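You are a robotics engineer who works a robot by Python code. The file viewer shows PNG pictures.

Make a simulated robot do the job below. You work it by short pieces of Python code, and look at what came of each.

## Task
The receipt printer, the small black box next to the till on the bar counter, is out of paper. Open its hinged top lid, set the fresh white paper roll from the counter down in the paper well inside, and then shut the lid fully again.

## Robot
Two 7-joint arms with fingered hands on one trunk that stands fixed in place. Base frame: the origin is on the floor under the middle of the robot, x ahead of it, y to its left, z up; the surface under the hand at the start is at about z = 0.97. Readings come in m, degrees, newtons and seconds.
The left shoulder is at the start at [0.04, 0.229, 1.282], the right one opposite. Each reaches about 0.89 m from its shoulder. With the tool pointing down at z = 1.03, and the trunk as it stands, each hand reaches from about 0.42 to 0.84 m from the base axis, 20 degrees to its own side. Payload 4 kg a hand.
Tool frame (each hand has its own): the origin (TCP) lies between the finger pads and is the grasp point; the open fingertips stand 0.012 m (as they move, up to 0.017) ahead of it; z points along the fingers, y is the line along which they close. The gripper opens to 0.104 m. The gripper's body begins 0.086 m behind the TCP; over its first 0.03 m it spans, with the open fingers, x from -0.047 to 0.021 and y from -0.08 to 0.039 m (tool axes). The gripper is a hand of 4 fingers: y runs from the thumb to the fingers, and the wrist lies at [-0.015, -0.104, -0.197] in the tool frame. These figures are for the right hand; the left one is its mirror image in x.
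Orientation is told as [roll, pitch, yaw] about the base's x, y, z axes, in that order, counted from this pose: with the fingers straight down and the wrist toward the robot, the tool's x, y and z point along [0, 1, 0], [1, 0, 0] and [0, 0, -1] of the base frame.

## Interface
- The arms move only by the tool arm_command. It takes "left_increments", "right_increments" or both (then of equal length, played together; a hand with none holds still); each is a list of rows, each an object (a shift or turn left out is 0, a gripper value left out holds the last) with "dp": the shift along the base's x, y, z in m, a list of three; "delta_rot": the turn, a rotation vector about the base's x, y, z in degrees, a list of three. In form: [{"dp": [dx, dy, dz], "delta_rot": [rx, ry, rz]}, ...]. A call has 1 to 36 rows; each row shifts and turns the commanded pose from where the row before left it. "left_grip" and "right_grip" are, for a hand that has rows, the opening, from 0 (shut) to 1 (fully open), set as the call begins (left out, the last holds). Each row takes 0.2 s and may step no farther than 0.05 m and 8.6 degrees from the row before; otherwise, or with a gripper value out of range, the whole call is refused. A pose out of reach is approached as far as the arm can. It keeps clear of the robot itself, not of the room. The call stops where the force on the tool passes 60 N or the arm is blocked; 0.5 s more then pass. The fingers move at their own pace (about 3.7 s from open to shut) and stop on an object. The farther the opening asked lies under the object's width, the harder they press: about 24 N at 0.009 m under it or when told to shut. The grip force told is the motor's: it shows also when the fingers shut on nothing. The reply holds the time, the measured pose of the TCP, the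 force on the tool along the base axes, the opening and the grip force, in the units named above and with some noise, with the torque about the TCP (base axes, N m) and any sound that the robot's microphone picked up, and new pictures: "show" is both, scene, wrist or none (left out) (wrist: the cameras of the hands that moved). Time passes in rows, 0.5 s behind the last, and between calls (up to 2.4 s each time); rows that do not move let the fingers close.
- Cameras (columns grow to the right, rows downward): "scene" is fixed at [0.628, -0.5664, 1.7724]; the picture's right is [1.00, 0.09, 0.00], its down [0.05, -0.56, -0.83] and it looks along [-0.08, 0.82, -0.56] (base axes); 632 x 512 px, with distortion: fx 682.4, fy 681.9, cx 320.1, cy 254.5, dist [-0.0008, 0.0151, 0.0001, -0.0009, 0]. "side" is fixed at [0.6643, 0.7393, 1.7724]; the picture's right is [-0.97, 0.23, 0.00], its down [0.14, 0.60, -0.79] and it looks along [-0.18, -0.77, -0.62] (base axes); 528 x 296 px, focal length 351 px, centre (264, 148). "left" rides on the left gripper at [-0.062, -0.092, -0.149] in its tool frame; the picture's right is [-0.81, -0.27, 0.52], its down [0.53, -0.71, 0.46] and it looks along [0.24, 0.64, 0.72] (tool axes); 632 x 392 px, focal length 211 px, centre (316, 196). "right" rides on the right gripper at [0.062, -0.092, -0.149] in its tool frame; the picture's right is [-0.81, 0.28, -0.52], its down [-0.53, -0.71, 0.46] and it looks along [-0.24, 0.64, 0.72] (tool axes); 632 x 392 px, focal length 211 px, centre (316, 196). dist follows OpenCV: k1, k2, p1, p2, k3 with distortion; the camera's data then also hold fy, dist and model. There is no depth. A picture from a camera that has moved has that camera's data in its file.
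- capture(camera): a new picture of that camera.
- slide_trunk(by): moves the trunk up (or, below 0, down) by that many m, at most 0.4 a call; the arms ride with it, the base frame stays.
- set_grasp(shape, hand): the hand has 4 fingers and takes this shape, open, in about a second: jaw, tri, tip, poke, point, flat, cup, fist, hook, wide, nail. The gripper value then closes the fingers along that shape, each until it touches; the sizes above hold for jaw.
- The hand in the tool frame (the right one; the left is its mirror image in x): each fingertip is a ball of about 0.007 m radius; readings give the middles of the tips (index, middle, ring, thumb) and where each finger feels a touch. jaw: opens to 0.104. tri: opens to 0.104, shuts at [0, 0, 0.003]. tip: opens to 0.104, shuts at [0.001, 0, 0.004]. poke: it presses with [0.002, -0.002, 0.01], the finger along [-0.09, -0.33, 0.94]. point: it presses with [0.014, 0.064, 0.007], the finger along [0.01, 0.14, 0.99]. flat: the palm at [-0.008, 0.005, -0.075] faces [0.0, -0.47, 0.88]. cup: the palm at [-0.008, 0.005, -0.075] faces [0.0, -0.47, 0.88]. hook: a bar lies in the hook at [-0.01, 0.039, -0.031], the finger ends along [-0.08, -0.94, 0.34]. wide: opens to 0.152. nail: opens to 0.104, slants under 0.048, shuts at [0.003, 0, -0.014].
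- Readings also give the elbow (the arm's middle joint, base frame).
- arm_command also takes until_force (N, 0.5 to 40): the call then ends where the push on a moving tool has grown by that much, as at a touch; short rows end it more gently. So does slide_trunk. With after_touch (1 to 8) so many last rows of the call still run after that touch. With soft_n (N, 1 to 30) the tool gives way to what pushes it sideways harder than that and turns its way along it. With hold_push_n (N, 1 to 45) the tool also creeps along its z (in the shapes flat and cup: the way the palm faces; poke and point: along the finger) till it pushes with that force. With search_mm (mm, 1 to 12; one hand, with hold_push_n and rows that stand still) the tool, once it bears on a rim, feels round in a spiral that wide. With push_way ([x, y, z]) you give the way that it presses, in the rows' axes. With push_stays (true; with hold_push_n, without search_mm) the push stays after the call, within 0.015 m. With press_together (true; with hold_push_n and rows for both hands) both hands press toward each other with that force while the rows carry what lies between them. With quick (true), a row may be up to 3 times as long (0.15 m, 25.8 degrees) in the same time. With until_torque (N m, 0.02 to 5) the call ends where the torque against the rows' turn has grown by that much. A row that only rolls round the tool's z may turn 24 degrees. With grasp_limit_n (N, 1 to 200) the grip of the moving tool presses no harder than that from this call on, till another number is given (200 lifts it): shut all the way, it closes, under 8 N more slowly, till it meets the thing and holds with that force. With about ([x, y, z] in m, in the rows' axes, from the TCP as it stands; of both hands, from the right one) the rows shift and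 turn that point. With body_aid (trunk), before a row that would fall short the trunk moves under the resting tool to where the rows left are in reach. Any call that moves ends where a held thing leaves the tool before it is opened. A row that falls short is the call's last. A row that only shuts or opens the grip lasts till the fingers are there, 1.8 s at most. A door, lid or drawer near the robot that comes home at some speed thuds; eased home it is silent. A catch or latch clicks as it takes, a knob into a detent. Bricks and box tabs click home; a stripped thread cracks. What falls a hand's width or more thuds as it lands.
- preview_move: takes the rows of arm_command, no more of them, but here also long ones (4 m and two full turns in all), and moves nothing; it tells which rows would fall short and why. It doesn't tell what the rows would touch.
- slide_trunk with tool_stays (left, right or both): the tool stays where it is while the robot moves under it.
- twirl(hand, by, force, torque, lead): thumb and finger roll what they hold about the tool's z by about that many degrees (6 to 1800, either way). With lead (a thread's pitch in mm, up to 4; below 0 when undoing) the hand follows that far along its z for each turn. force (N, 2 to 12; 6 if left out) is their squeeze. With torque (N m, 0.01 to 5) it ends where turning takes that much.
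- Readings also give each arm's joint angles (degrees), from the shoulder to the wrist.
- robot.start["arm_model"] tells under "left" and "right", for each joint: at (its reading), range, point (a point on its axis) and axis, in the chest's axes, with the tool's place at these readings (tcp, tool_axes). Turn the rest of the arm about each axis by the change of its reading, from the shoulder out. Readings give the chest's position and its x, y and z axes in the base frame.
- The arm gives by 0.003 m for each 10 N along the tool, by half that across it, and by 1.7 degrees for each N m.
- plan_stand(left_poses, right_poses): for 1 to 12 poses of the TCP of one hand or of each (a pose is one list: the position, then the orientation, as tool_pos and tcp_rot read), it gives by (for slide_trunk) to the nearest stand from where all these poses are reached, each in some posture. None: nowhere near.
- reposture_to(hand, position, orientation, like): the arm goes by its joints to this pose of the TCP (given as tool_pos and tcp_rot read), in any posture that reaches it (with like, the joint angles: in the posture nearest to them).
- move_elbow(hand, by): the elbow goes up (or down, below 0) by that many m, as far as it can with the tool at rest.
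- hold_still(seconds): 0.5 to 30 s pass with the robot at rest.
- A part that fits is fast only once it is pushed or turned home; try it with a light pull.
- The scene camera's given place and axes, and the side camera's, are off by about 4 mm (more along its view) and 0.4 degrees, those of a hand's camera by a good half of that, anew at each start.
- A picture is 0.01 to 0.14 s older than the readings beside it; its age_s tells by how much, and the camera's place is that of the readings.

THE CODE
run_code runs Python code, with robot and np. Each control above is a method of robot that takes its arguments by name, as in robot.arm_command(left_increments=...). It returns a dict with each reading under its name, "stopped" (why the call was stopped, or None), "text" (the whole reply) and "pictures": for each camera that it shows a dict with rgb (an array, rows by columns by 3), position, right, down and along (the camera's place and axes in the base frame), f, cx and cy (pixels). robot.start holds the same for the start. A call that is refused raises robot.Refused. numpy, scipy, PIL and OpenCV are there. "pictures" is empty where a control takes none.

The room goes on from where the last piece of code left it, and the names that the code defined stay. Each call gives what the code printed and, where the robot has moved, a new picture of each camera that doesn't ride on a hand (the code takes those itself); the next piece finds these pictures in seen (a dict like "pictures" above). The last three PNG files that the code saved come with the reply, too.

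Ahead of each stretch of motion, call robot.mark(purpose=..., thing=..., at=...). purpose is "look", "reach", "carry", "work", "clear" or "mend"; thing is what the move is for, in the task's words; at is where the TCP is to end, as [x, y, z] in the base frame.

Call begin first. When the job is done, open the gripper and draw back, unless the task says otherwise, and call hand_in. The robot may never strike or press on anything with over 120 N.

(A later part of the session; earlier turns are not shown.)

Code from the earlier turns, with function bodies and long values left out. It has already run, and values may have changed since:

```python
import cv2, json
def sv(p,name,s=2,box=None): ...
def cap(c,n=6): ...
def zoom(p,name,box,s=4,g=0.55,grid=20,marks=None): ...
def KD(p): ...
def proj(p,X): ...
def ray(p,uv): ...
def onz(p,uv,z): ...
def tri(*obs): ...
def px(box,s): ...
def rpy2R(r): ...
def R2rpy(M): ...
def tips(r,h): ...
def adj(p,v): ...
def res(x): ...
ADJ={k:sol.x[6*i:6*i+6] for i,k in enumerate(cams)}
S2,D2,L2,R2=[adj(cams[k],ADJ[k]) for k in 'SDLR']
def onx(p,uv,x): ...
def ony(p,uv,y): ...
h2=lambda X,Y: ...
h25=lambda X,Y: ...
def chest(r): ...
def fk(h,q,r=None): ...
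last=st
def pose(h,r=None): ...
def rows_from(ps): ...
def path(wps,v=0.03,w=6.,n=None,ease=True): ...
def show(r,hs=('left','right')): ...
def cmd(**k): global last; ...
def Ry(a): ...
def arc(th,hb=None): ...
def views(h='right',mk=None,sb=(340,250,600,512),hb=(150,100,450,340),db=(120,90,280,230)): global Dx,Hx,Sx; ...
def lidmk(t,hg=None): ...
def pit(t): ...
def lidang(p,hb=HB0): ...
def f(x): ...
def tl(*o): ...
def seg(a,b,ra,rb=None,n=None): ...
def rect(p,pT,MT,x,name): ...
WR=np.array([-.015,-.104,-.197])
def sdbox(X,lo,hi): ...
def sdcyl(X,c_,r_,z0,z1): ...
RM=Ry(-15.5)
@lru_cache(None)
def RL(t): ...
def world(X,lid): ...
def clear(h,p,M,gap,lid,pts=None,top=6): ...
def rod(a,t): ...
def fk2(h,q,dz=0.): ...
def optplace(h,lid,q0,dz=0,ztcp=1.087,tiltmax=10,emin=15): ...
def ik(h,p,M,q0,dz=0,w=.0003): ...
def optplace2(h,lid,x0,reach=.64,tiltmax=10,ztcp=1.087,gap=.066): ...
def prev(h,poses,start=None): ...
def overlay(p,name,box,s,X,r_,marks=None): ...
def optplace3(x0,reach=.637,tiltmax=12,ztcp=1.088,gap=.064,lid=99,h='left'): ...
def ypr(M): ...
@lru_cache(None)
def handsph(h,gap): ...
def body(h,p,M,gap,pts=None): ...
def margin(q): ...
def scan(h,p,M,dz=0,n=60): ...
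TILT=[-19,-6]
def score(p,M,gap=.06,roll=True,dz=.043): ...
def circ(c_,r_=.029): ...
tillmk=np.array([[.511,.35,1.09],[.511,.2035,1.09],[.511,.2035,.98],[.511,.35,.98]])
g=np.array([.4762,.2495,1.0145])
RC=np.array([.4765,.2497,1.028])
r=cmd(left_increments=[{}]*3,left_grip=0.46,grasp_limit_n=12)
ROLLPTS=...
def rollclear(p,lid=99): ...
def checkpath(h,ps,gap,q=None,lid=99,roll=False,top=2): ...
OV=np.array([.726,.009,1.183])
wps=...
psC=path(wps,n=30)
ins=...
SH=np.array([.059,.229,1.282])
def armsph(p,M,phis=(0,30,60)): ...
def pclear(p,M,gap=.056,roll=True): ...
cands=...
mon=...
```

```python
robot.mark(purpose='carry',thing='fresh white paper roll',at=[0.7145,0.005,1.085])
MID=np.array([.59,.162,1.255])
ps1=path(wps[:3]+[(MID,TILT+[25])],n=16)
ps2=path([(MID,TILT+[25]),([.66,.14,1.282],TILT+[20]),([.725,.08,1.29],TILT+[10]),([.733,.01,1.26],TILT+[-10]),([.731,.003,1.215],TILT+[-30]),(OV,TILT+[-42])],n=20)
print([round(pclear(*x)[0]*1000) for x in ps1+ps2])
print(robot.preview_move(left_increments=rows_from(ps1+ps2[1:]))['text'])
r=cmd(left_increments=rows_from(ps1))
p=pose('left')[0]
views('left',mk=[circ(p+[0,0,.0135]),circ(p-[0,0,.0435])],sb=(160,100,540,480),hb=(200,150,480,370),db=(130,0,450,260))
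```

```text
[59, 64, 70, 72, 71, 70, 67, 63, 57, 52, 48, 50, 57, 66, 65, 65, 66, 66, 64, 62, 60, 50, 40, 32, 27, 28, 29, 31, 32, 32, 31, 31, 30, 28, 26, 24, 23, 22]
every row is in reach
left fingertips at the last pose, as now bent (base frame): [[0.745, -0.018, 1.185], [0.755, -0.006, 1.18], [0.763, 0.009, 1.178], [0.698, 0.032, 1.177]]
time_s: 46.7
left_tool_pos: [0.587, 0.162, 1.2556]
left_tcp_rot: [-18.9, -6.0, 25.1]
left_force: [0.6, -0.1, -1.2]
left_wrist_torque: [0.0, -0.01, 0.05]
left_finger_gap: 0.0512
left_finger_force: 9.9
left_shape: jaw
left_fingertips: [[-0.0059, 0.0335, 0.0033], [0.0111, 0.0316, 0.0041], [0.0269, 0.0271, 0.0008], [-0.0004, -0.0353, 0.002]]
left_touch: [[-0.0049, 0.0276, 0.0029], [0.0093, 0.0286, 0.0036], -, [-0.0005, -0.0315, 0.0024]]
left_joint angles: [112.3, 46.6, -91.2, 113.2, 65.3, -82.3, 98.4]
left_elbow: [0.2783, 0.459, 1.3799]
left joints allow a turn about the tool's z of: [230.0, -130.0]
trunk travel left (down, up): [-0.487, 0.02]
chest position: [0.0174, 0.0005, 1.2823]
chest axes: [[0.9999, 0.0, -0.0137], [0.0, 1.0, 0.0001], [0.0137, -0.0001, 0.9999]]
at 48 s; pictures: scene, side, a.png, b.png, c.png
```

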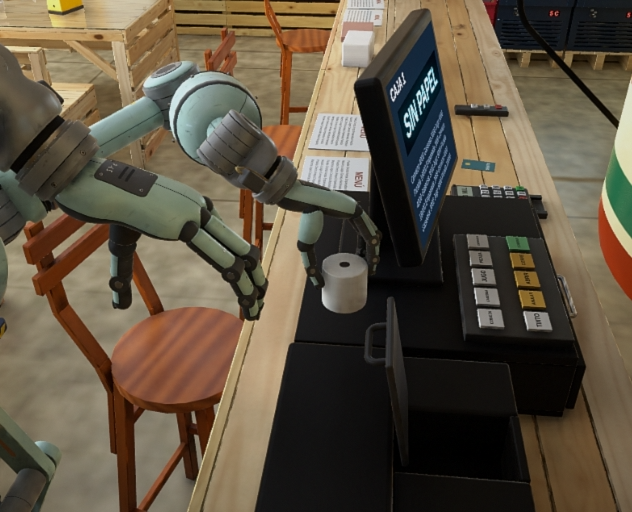

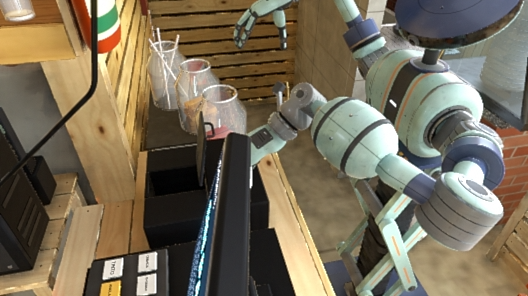

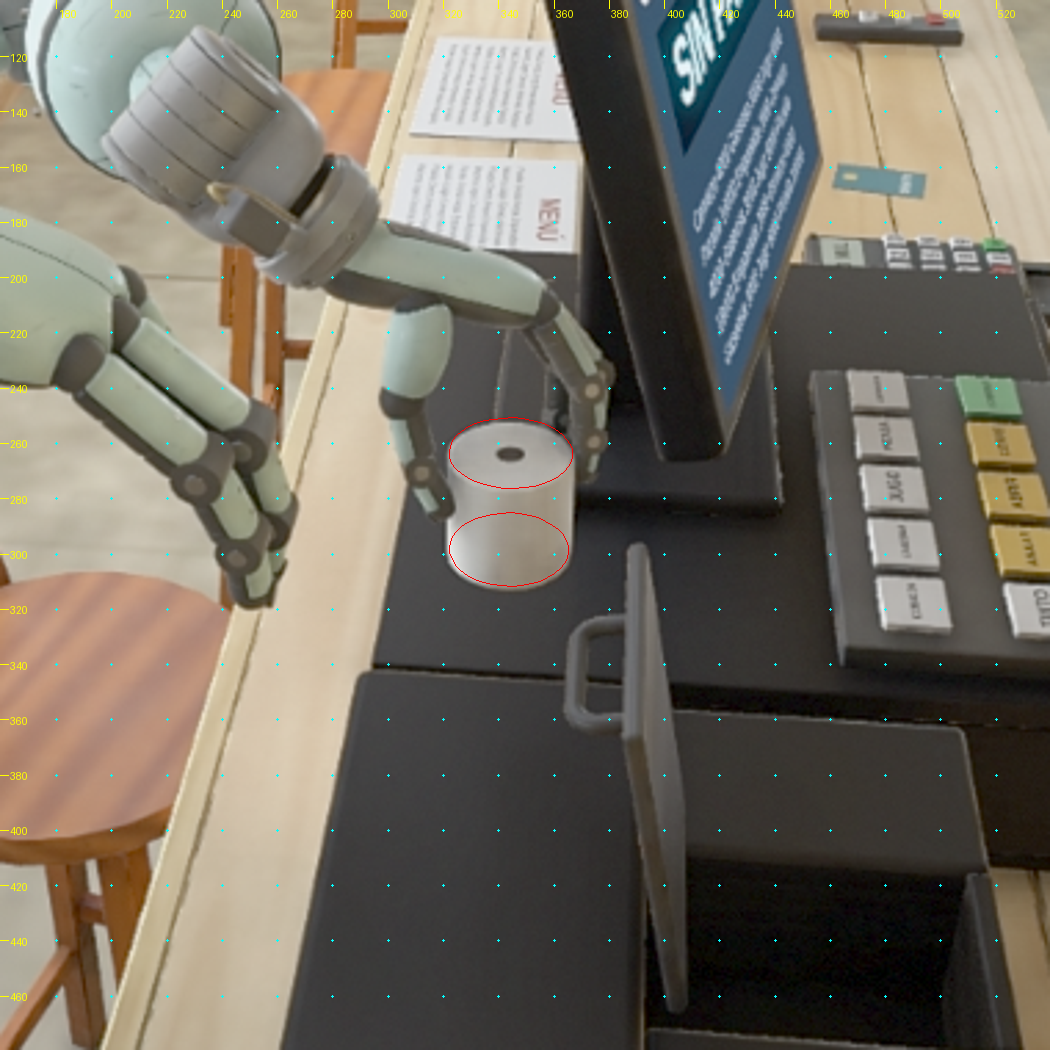

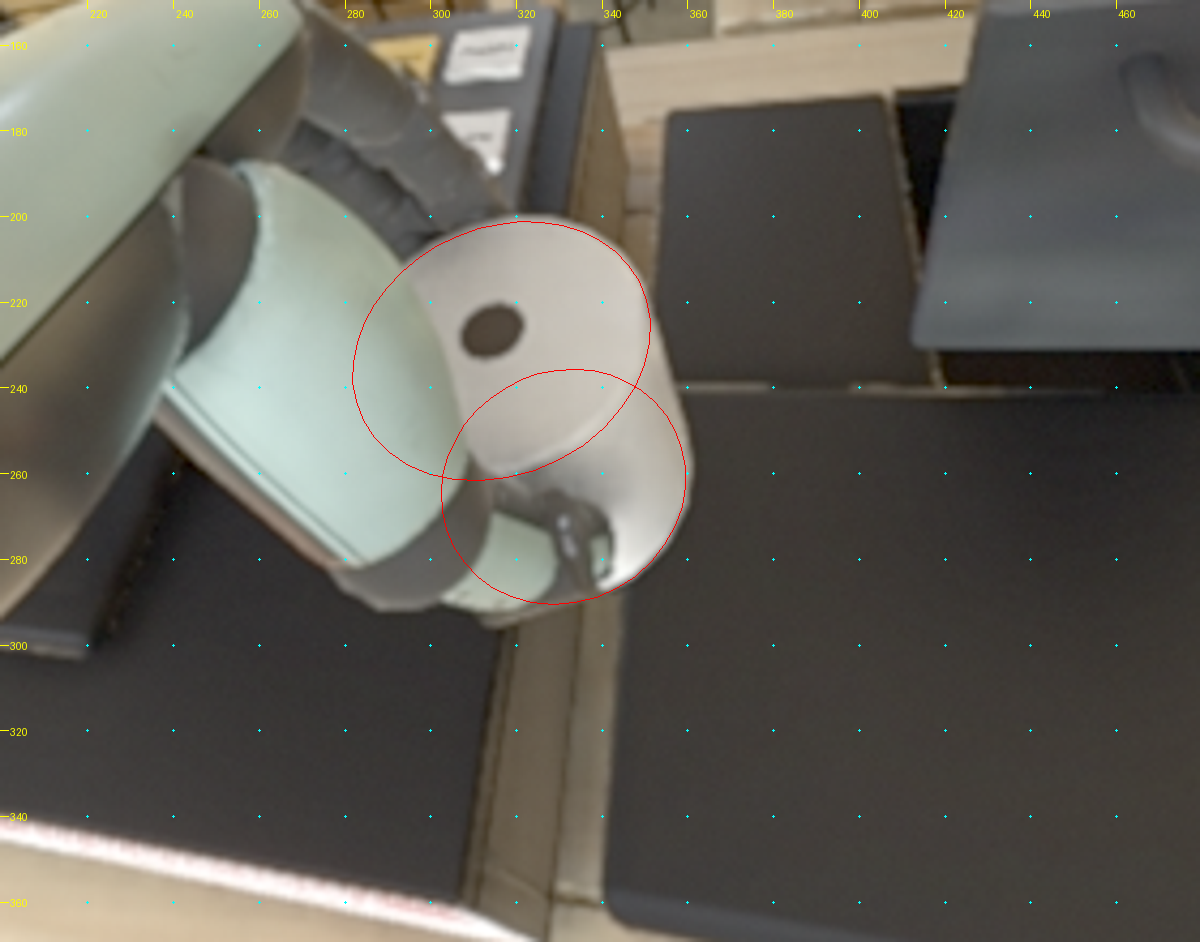

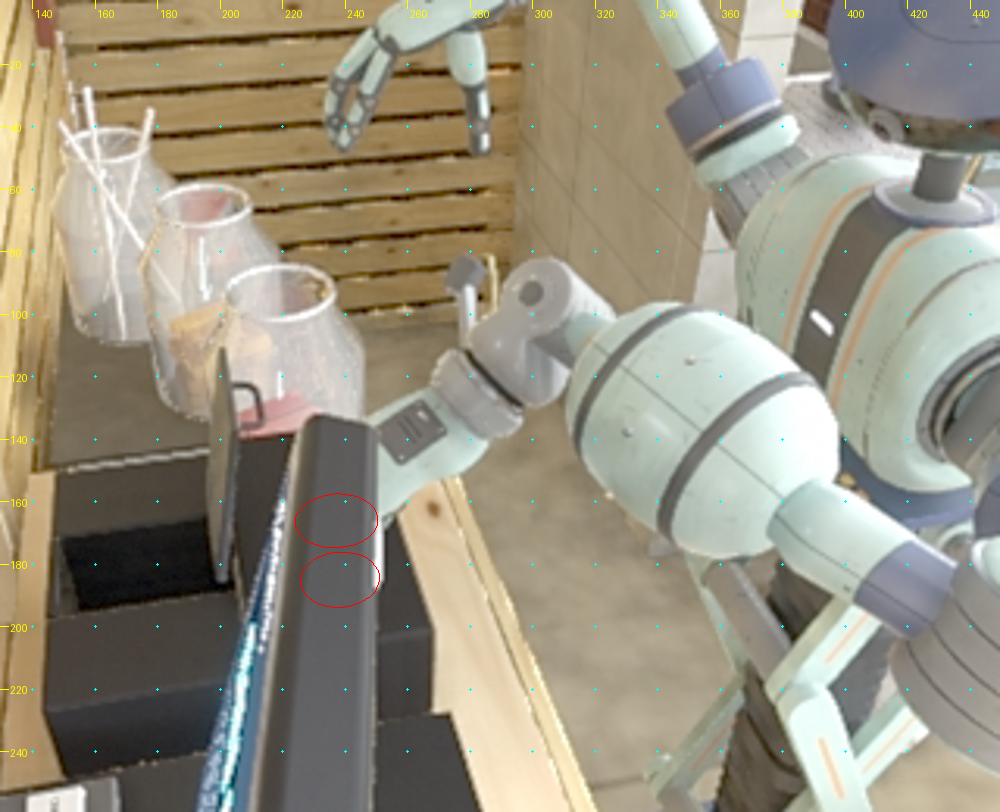

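```python
Hmid=Hx
ps2=path([(MID+[-.002,0,0.0005],TILT+[25]),([.66,.14,1.282],TILT+[20]),([.725,.08,1.29],TILT+[10]),([.733,.01,1.26],TILT+[-10]),([.731,.003,1.215],TILT+[-30]),(OV,TILT+[-42])],n=20)
r=cmd(left_increments=rows_from(ps2))
p,M=pose('left')
wellmk=np.array([[.66,.058,1.12],[.806,.058,1.12],[.806,-.04,1.12],[.66,-.04,1.12]])
floormk=wellmk-[0,0,.078]
views('left',mk=[circ(p+[0,0,.0135]),circ(p-[0,0,.0435]),wellmk,floormk]+lidmk(99),sb=(240,130,560,512),hb=(200,100,632,392),db=(120,30,330,240))
```

```text
time_s: 54.1
left_tool_pos: [0.7265, 0.0097, 1.1832]
left_tcp_rot: [-19.2, -5.9, -42.0]
left_force: [0.4, 0.2, -1.5]
left_wrist_torque: [0.01, -0.02, 0.03]
left_finger_gap: 0.0516
left_finger_force: 10.5
left_shape: jaw
left_fingertips: [[-0.0059, 0.0335, 0.0033], [0.0113, 0.0316, 0.0029], [0.0269, 0.0271, 0.0008], [-0.0004, -0.0353, 0.002]]
left_touch: [[-0.0049, 0.0281, 0.0032], [0.0087, 0.0267, 0.0041], -, [0.0, -0.0312, 0.0035]]
left_joint angles: [90.2, 10.7, -68.0, 40.0, 100.5, -65.9, -12.1]
left_elbow: [0.3856, 0.2653, 1.2911]
left joints allow a turn about the tool's z of: [0.0, -70.0]
trunk travel left (down, up): [-0.487, 0.02]
chest position: [0.0176, 0.0007, 1.2822]
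chest axes: [[0.9999, 0.0, -0.0139], [0.0, 1.0, -0.0001], [0.0139, 0.0001, 0.9999]]
at 55 s; pictures: scene, side, a.png, b.png, c.png
```

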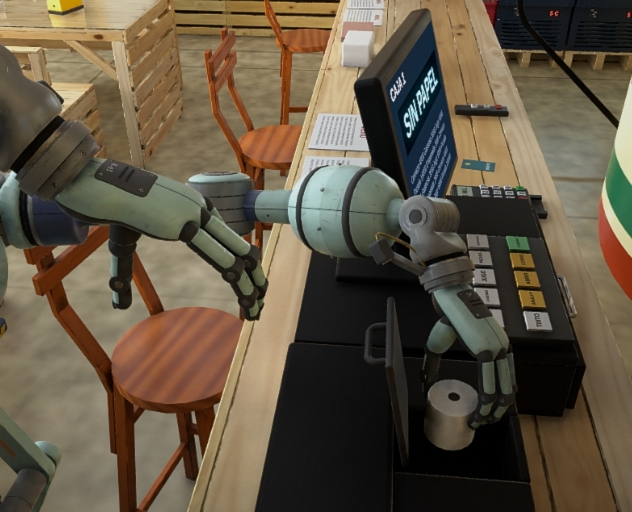

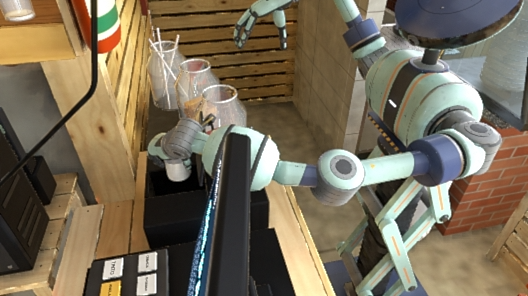

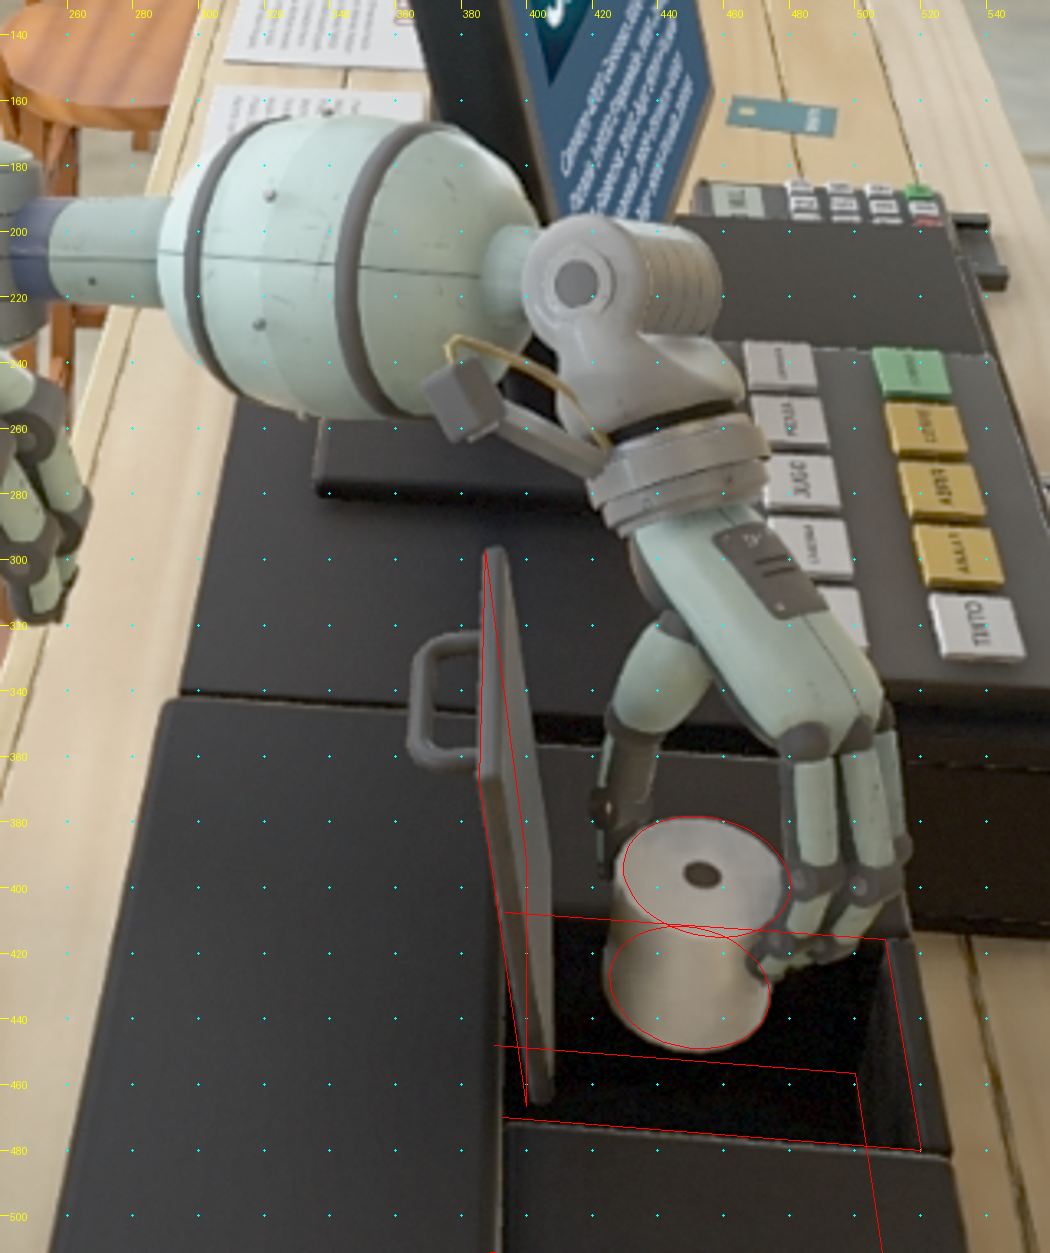

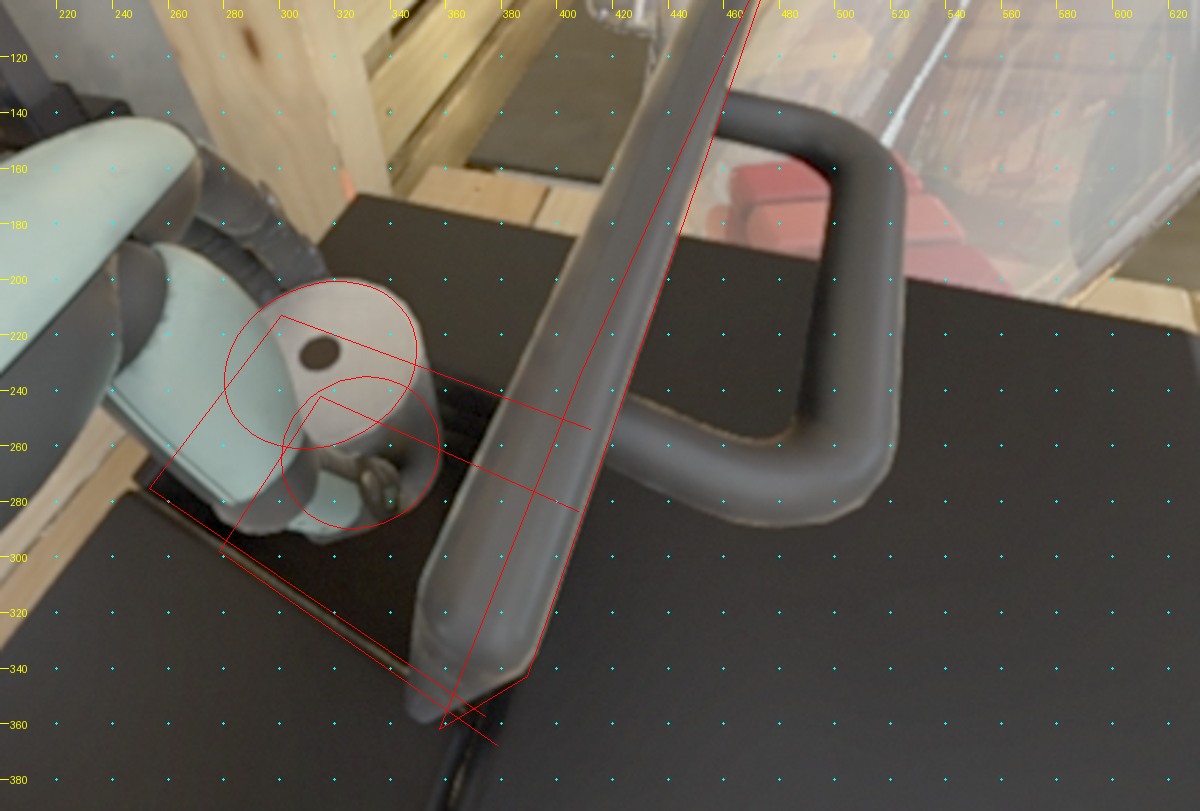

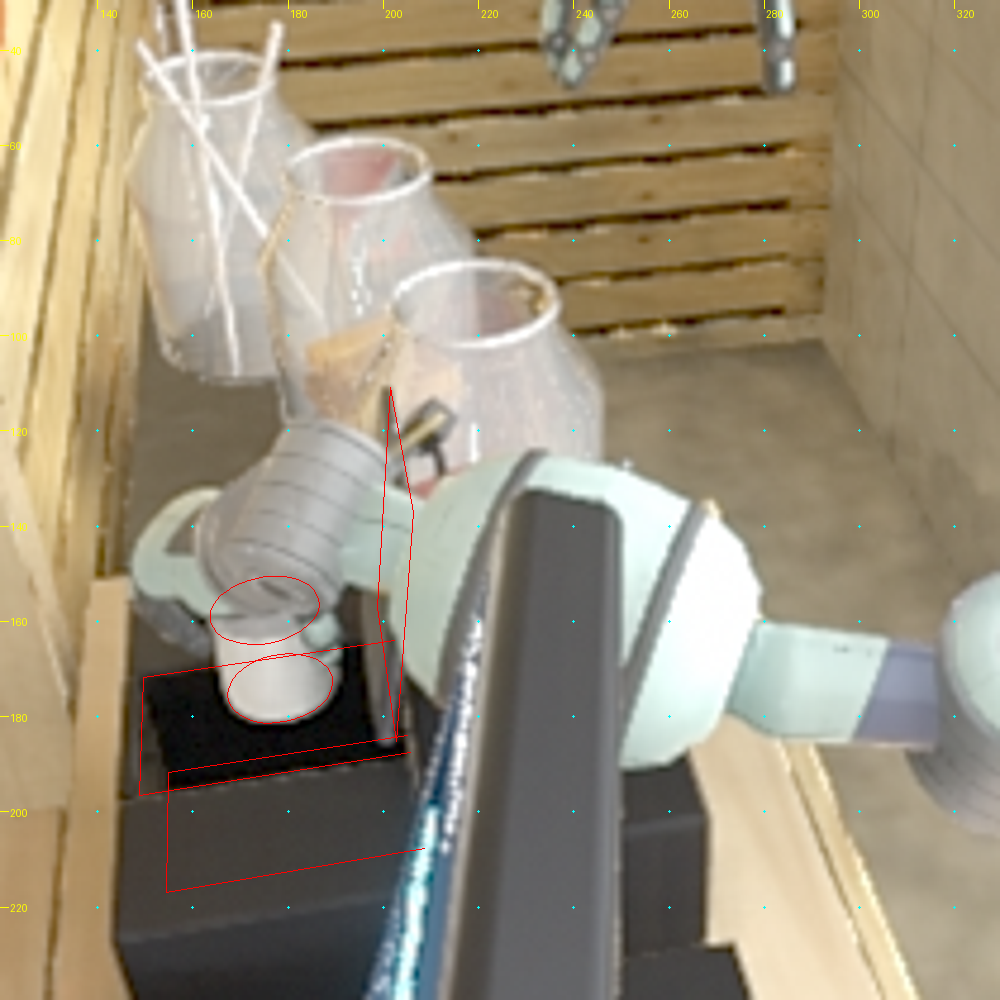

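```python
cur=(OV+[-.0005,.0003,0],rpy2R(TILT+[-42]))
ps=path([cur,([.719,.013,1.145],TILT+[-48]),([.7135,.0095,1.115],TILT+[-49])],n=12)
qq=checkpath('left',ps,.054,roll=True,top=3)
r=cmd(left_increments=rows_from(ps),until_force=4)
p,M=pose('left')
views('left',mk=[circ(p+[0,0,.0135]),wellmk]+lidmk(99),sb=(330,240,560,512),hb=(200,100,632,392),db=(120,90,280,240))
```

```text
[0.726 0.009 1.183] [-19.  -6. -42.] [ 90.  12. -68.  43. 100. -65. -11.] 0.0 [(23, 'thumb', 'lid'), (29, 'arm', 'mon'), (31, 'flange', 'lid')] (22, 'lid')
[0.725 0.01  1.181] [-19.  -6. -42.] [ 90.  12. -68.  43. 100. -65. -11.] 0.0 [(22, 'thumb', 'lid'), (29, 'arm', 'mon'), (31, 'flange', 'lid')] (21, 'lid')
[0.724 0.011 1.177] [-19.  -6. -43.] [ 89.  12. -68.  42. 101. -66. -13.] 0.0 [(21, 'thumb', 'lid'), (29, 'arm', 'mon'), (30, 'cam', 'lid')] (22, 'lid')
[0.723 0.012 1.17 ] [-19.  -6. -45.] [ 89.  11. -68.  41. 101. -66. -15.] 0.0 [(20, 'thumb', 'lid'), (26, 'cam', 'lid'), (28, 'arm', 'mon')] (18, 'wl')
[0.722 0.012 1.163] [-19.  -6. -46.] [ 88.  11. -67.  40. 102. -67. -17.] 0.0 [(18, 'thumb', 'lid'), (21, 'cam', 'lid'), (28, 'arm', 'mon')] (17, 'wl')
[0.721 0.013 1.156] [-19.  -6. -47.] [ 87.  11. -67.  40. 102. -67. -19.] 0.0 [(16, 'thumb', 'lid'), (17, 'cam', 'lid'), (28, 'thumb', 'wl')] (16, 'wl')
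[0.72  0.013 1.149] [-19.  -6. -48.] [ 87.  11. -67.  40. 102. -67. -20.] 0.0 [(13, 'cam', 'lid'), (14, 'thumb', 'lid'), (23, 'thumb', 'wl')] (16, 'wl')
[0.718 0.013 1.142] [-19.  -6. -48.] [ 86.  11. -67.  40. 102. -66. -20.] 0.0 [(10, 'cam', 'lid'), (13, 'thumb', 'lid'), (18, 'thumb', 'wl')] (16, 'wl')
[0.717 0.013 1.135] [-19.  -6. -48.] [ 85.  11. -67.  41. 102. -66. -21.] 0.0 [(8, 'cam', 'lid'), (12, 'thumb', 'lid'), (15, 'thumb', 'wl')] (14, 'lid')
[0.716 0.012 1.128] [-19.  -6. -49.] [ 85.  11. -67.  41. 102. -66. -21.] 0.0 [(8, 'cam', 'lid'), (11, 'thumb', 'lid'), (12, 'thumb', 'wl')] (12, 'lid')
[0.715 0.011 1.121] [-19.  -6. -49.] [ 84.  12. -67.  42. 102. -65. -21.] 0.0 [(8, 'cam', 'lid'), (10, 'thumb', 'lid'), (10, 'thumb', 'wl')] (12, 'lid')
[0.714 0.01  1.117] [-19.  -6. -49.] [ 84.  12. -67.  42. 102. -65. -21.] 0.0 [(8, 'cam', 'lid'), (9, 'thumb', 'wl'), (10, 'thumb', 'lid')] (14, 'lid')
[0.714 0.01  1.115] [-19.  -6. -49.] [ 83.  12. -67.  42. 102. -65. -21.] 0.0 [(8, 'cam', 'lid'), (8, 'thumb', 'wl'), (9, 'thumb', 'lid')] (15, 'lid')
time_s: 60.9
left_tool_pos: [0.7167, 0.0093, 1.1148]
left_tcp_rot: [-19.4, -5.9, -49.2]
left_force: [0.1, 0.1, -2.0]
left_wrist_torque: [0.01, 0.02, -0.04]
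left_finger_gap: 0.0516
left_finger_force: 9.7
left_shape: jaw
left_fingertips: [[-0.0059, 0.0335, 0.0033], [0.0113, 0.0316, 0.0029], [0.0269, 0.0271, 0.0008], [-0.0004, -0.0353, 0.002]]
left_touch: [[-0.0054, 0.0278, 0.0032], [0.0082, 0.0277, 0.0043], -, [0.0011, -0.0299, 0.003]]
left_joint angles: [84.3, 10.6, -68.9, 38.7, 104.9, -64.9, -23.6]
left_elbow: [0.382, 0.2632, 1.2593]
left joints allow a turn about the tool's z of: [0.0, -90.0]
trunk travel left (down, up): [-0.487, 0.02]
chest position: [0.019, -0.0003, 1.2816]
chest axes: [[0.9999, 0.0, -0.0137], [0.0, 1.0, -0.0001], [0.0137, 0.0001, 0.9999]]
at 62 s; pictures: scene, side, a.png, b.png, c.png
```

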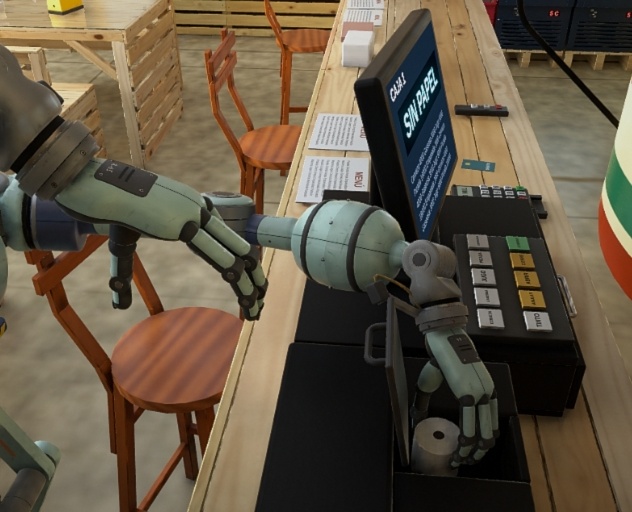

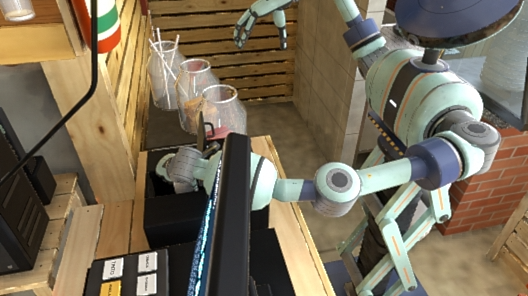

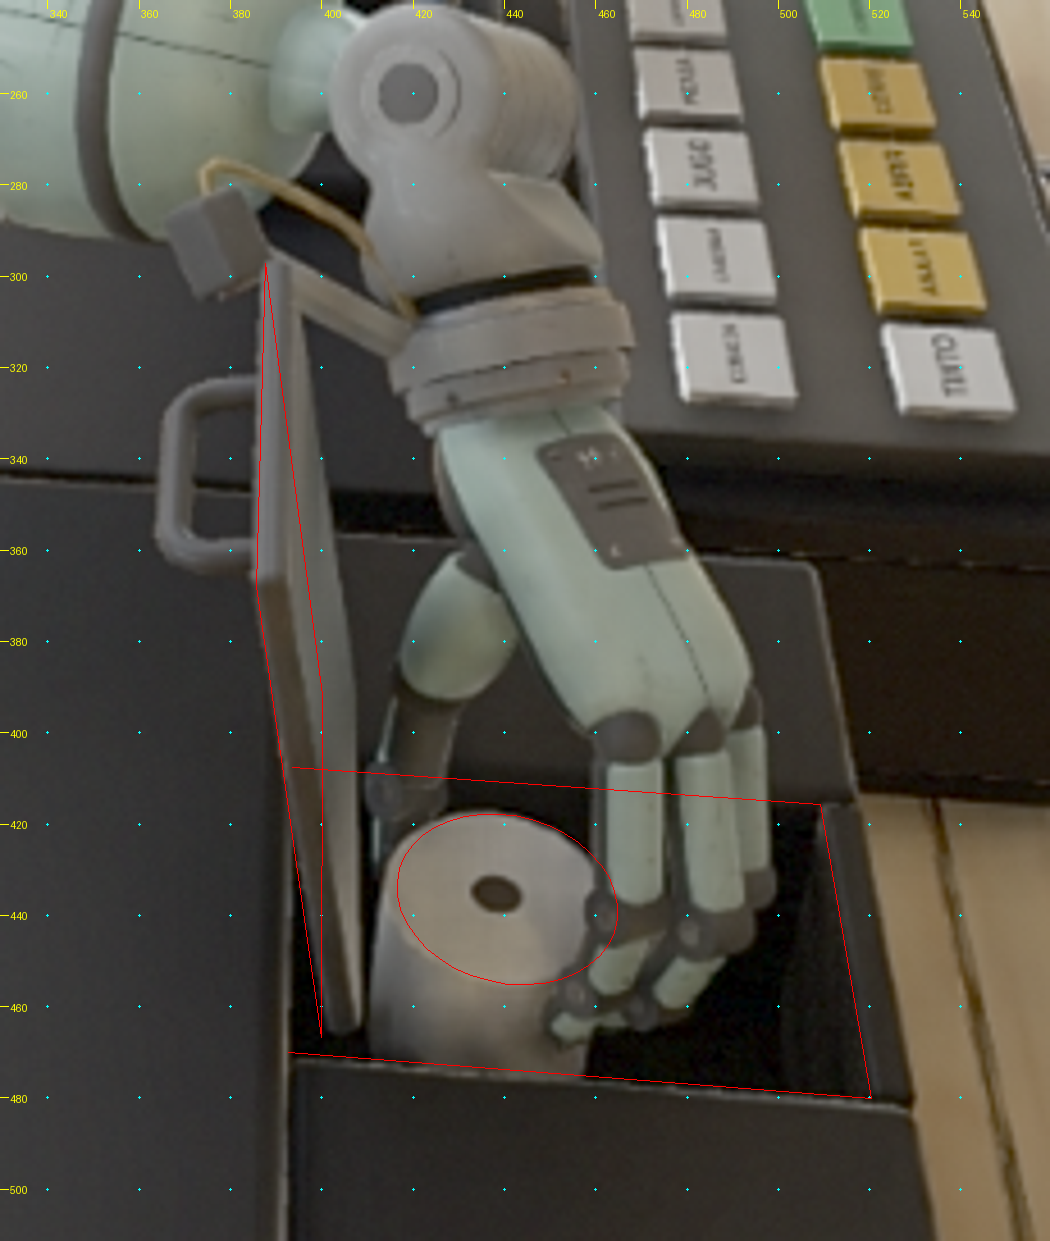

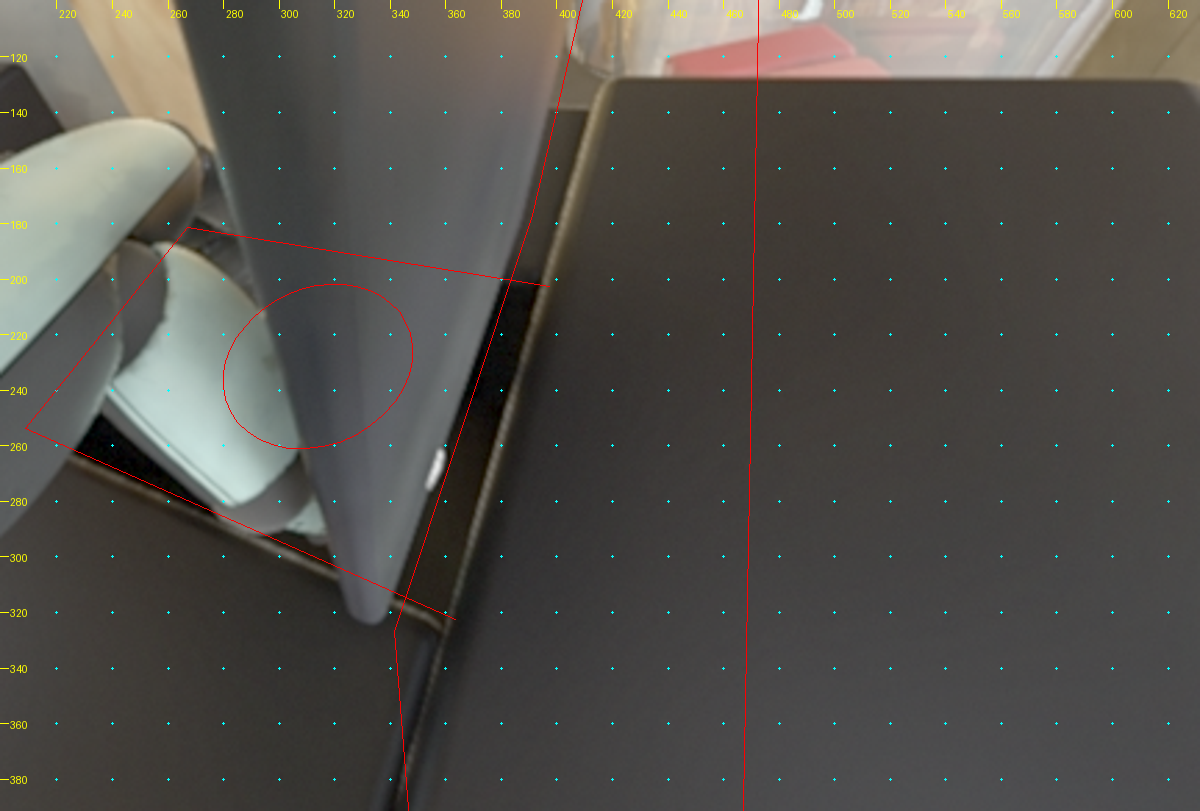

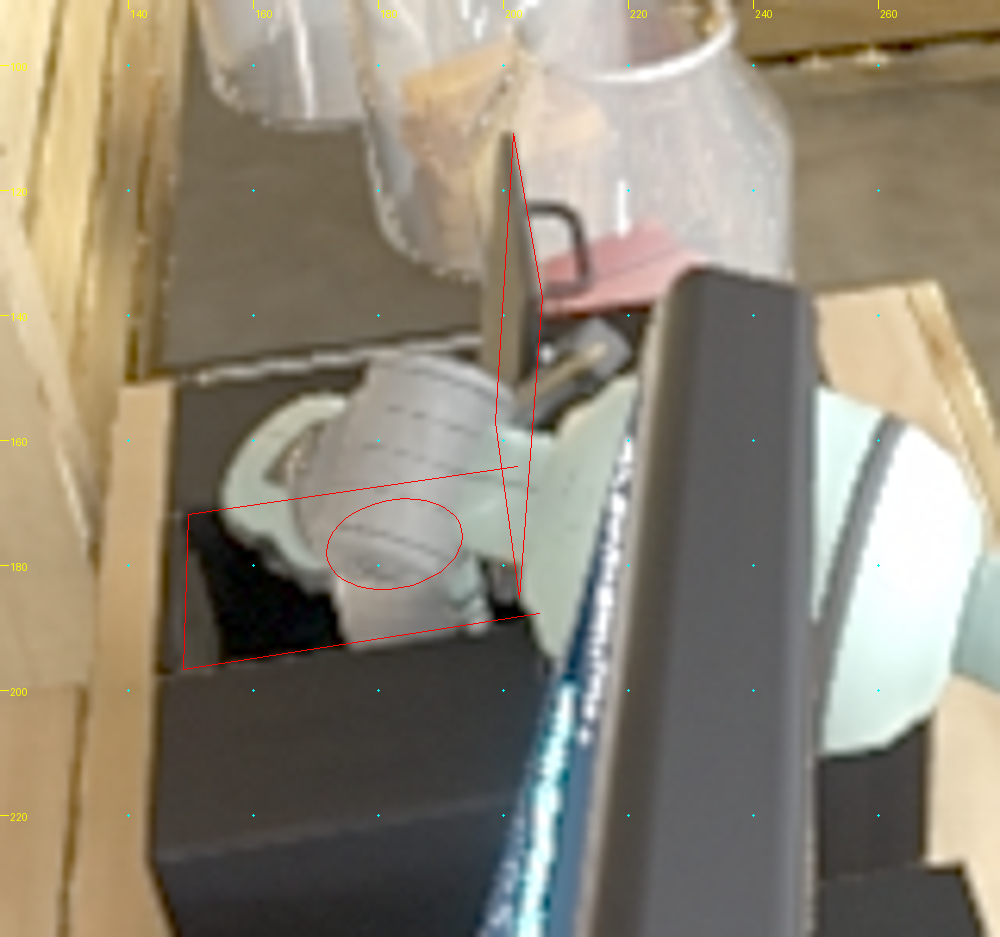

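```python
cur=(np.array([.7143,.0097,1.115]),rpy2R(TILT+[-49]))
ps=[cur]+[(np.array([x,y,z]),rpy2R(TILT+[yw])) for x,y,z,yw in [(.7143,.0093,1.112,-48.7),(.7143,.0085,1.107,-48),(.7145,.0077,1.102,-47.2),(.7147,.007,1.097,-46.3),(.715,.0063,1.093,-45.3),(.7152,.0058,1.090,-44.5),(.7153,.0055,1.0875,-44),(.7153,.0055,1.0855,-44),(.7153,.0055,1.0835,-44),(.7153,.0055,1.0815,-44),(.7153,.0055,1.0795,-44),(.7153,.0055,1.0775,-44)]]
qq=checkpath('left',ps[::2],.054,roll=True,top=3)
r=cmd(left_increments=rows_from(ps),until_force=2.5)
p,M=pose('left')
views('left',mk=[circ(p+[0,0,.0135]),wellmk]+lidmk(99),sb=(330,240,560,512),hb=(200,100,632,392),db=(120,90,280,240))
```

```text
[0.714 0.01  1.115] [-19.  -6. -49.] [ 84.  12. -69.  42. 104. -64. -22.] 0.0 [(8, 'cam', 'lid'), (8, 'thumb', 'wl'), (10, 'thumb', 'lid')] (15, 'lid')
[0.714 0.008 1.107] [-19.  -6. -48.] [ 83.  12. -70.  43. 104. -63. -20.] 0.0 [(7, 'cam', 'lid'), (8, 'thumb', 'wl'), (9, 'fing', 'wr')] (20, 'wl')
[0.715 0.007 1.097] [-19.  -6. -46.] [ 82.  13. -71.  45. 102. -60. -18.] 0.0 [(6, 'cam', 'lid'), (7, 'thumb', 'wl'), (8, 'fing', 'wr')] (18, 'wr')
[0.715 0.006 1.09 ] [-19.  -6. -44.] [ 82.  14. -71.  47. 101. -58. -15.] 0.0 [(6, 'cam', 'lid'), (7, 'thumb', 'lid'), (7, 'thumb', 'wl')] (17, 'wr')
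[0.715 0.006 1.086] [-19.  -6. -44.] [ 81.  14. -72.  48. 101. -58. -14.] 0.0 [(6, 'thumb', 'wl'), (7, 'cam', 'lid'), (7, 'thumb', 'lid')] (16, 'wr')
[0.715 0.006 1.082] [-19.  -6. -44.] [ 81.  14. -72.  48. 101. -57. -15.] 0.0 [(3, 'thumb', 'wl'), (7, 'cam', 'lid'), (8, 'fing', 'wr')] (16, 'wr')
[0.715 0.006 1.078] [-19.  -6. -44.] [ 81.  14. -72.  47. 101. -57. -15.] 0.0 [(1, 'thumb', 'wl'), (8, 'cam', 'lid'), (8, 'fing', 'wr')] (16, 'wr')
time_s: 67.2
left_tool_pos: [0.715, 0.0039, 1.0779]
left_tcp_rot: [-19.1, -5.9, -44.1]
left_force: [-0.7, -1.7, 0.1]
left_wrist_torque: [0.09, 0.01, 0.03]
left_finger_gap: 0.0516
left_finger_force: 10.2
left_shape: jaw
left_fingertips: [[-0.0059, 0.0335, 0.0033], [0.0113, 0.0316, 0.0029], [0.0269, 0.0271, 0.0008], [-0.0004, -0.0353, 0.002]]
left_touch: [[-0.0048, 0.0296, 0.003], [0.0092, 0.0275, 0.0043], -, [0.0002, -0.0299, 0.0034]]
left_joint angles: [80.4, 13.5, -70.7, 46.6, 100.3, -57.8, -15.6]
left_elbow: [0.379, 0.2843, 1.2372]
left joints allow a turn about the tool's z of: [10.0, -90.0]
trunk travel left (down, up): [-0.487, 0.019]
chest position: [0.0169, 0.0002, 1.2825]
chest axes: [[0.9999, 0.0, -0.0137], [0.0, 1.0, 0.0004], [0.0137, -0.0004, 0.9999]]
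stopped in row 12 (left hand): the force on the tool changed by as much as was asked; the commanded pose now lies on the row's line, as far along as the tool got
at 68 s; pictures: scene, side, a.png, b.png, c.png
```

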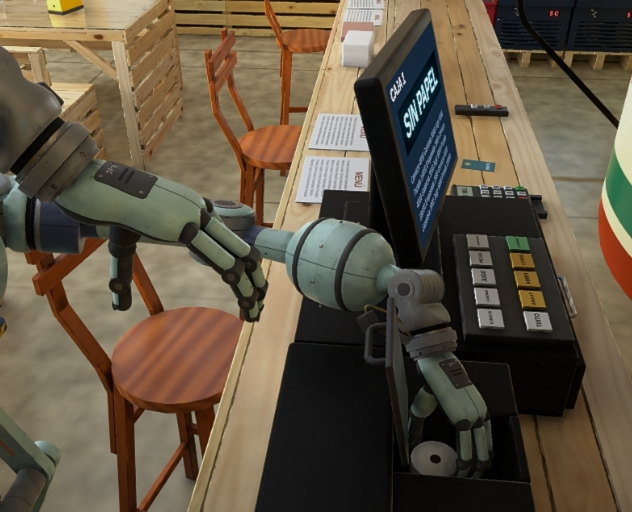

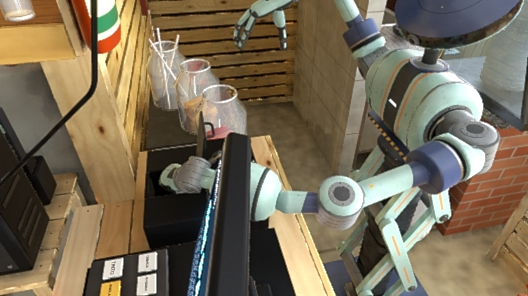

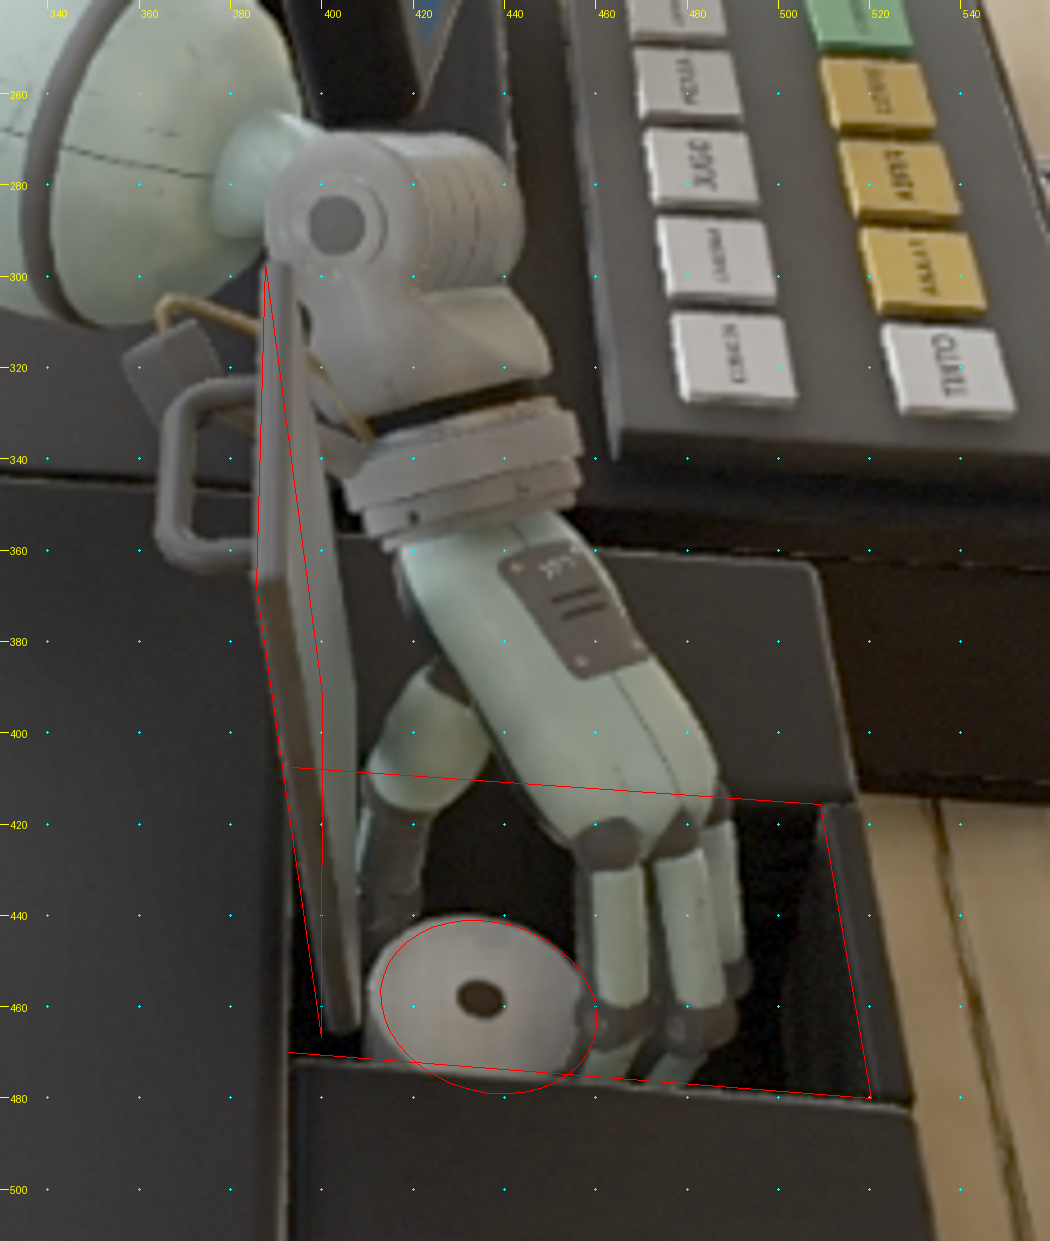

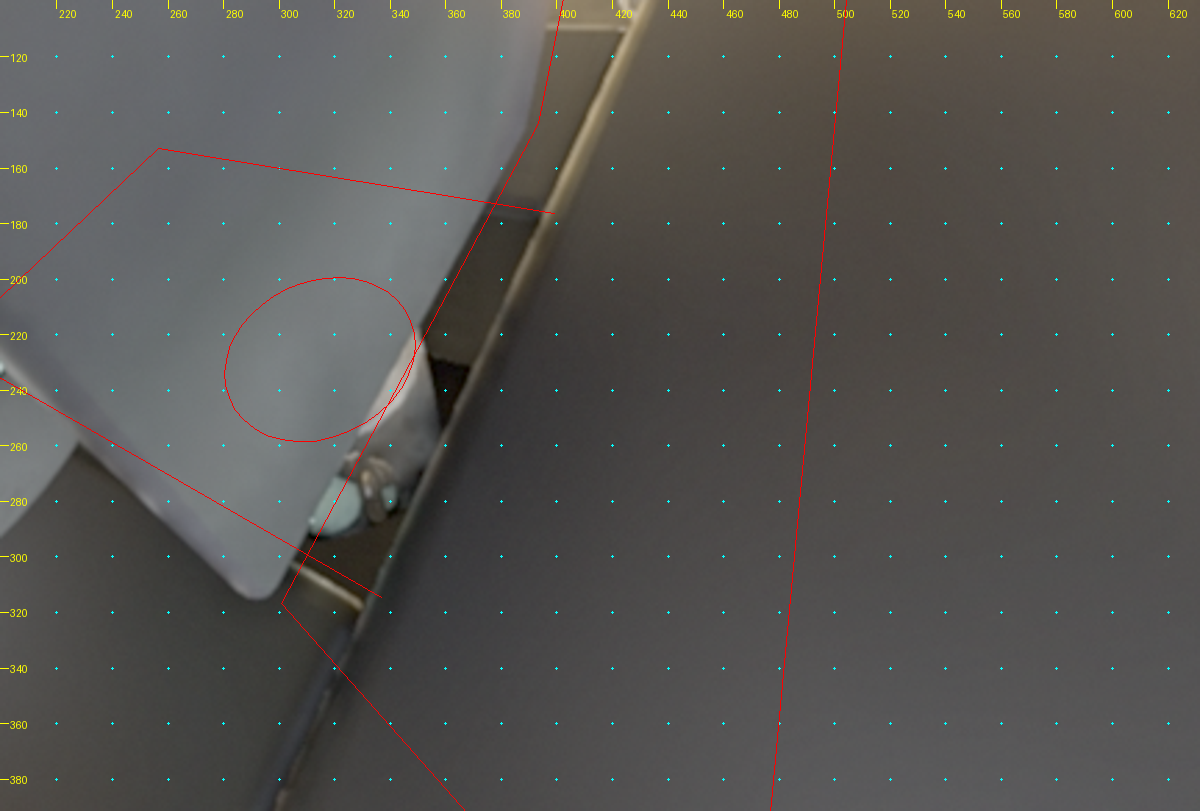

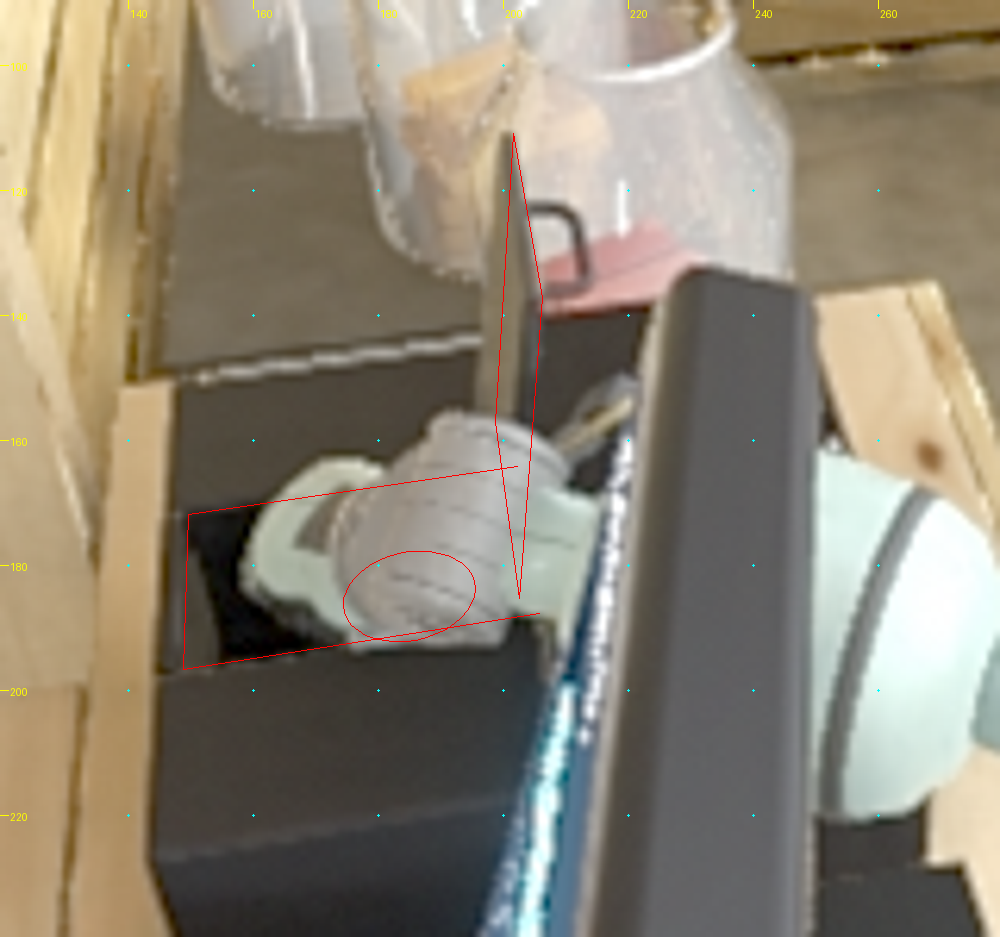

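```python
r=robot.hold_still(seconds=1.0);last=r;show(r,['left'])
Hw=cap('left',25);q=dict(Hw);q['rgb']=Hw['rgb']*4
zoom(q,'a.png',(290,150,420,330),s=6.5,g=.7,grid=10)
print(Hw['position'],[ony(Hw,uv,-.04) for uv in [(354,228),(368,231.5),(380,178),(392,180)]])
Sw=adj(cap('scene',30),ADJ['S']);q=dict(Sw);q['rgb']=cv2.GaussianBlur(Sw['rgb'],(0,0),0.7)*18
zoom(q,'b.png',(380,390,550,500),s=7,g=0.8,grid=10)
```

```text
time_s: 71.0
left_tool_pos: [0.7151, 0.0039, 1.0779]
left_tcp_rot: [-19.1, -5.8, -44.2]
left_force: [0.4, -2.6, -1.1]
left_mean force: [-0.27, -1.61, -0.44]
left_wrist_torque: [0.1, -0.02, 0.06]
left_finger_gap: 0.0516
left_finger_force: 10.0
left_shape: jaw
left_fingertips: [[-0.0059, 0.0335, 0.0033], [0.0113, 0.0316, 0.0029], [0.0269, 0.0271, 0.0008], [-0.0004, -0.0353, 0.002]]
left_touch: [[-0.0052, 0.0287, 0.0034], [0.0093, 0.0271, 0.0043], -, [-0.0001, -0.0299, 0.0033]]
left_joint angles: [80.4, 13.5, -70.7, 46.6, 100.3, -57.8, -15.6]
left_elbow: [0.379, 0.2843, 1.2372]
trunk travel left (down, up): [-0.487, 0.019]
chest position: [0.017, 0.0002, 1.2825]
chest axes: [[0.9999, 0.0, -0.0138], [0.0, 1.0, 0.0004], [0.0138, -0.0004, 0.9999]]
[0.6299 0.0736 1.228 ] [array([ 0.7063, -0.04  ,  1.0324]), array([ 0.69  , -0.04  ,  1.0344]), array([ 0.6739, -0.04  ,  1.1152]), array([ 0.665 , -0.04  ,  1.1154])]
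at 77 s; pictures: scene, side, a.png, b.png
```

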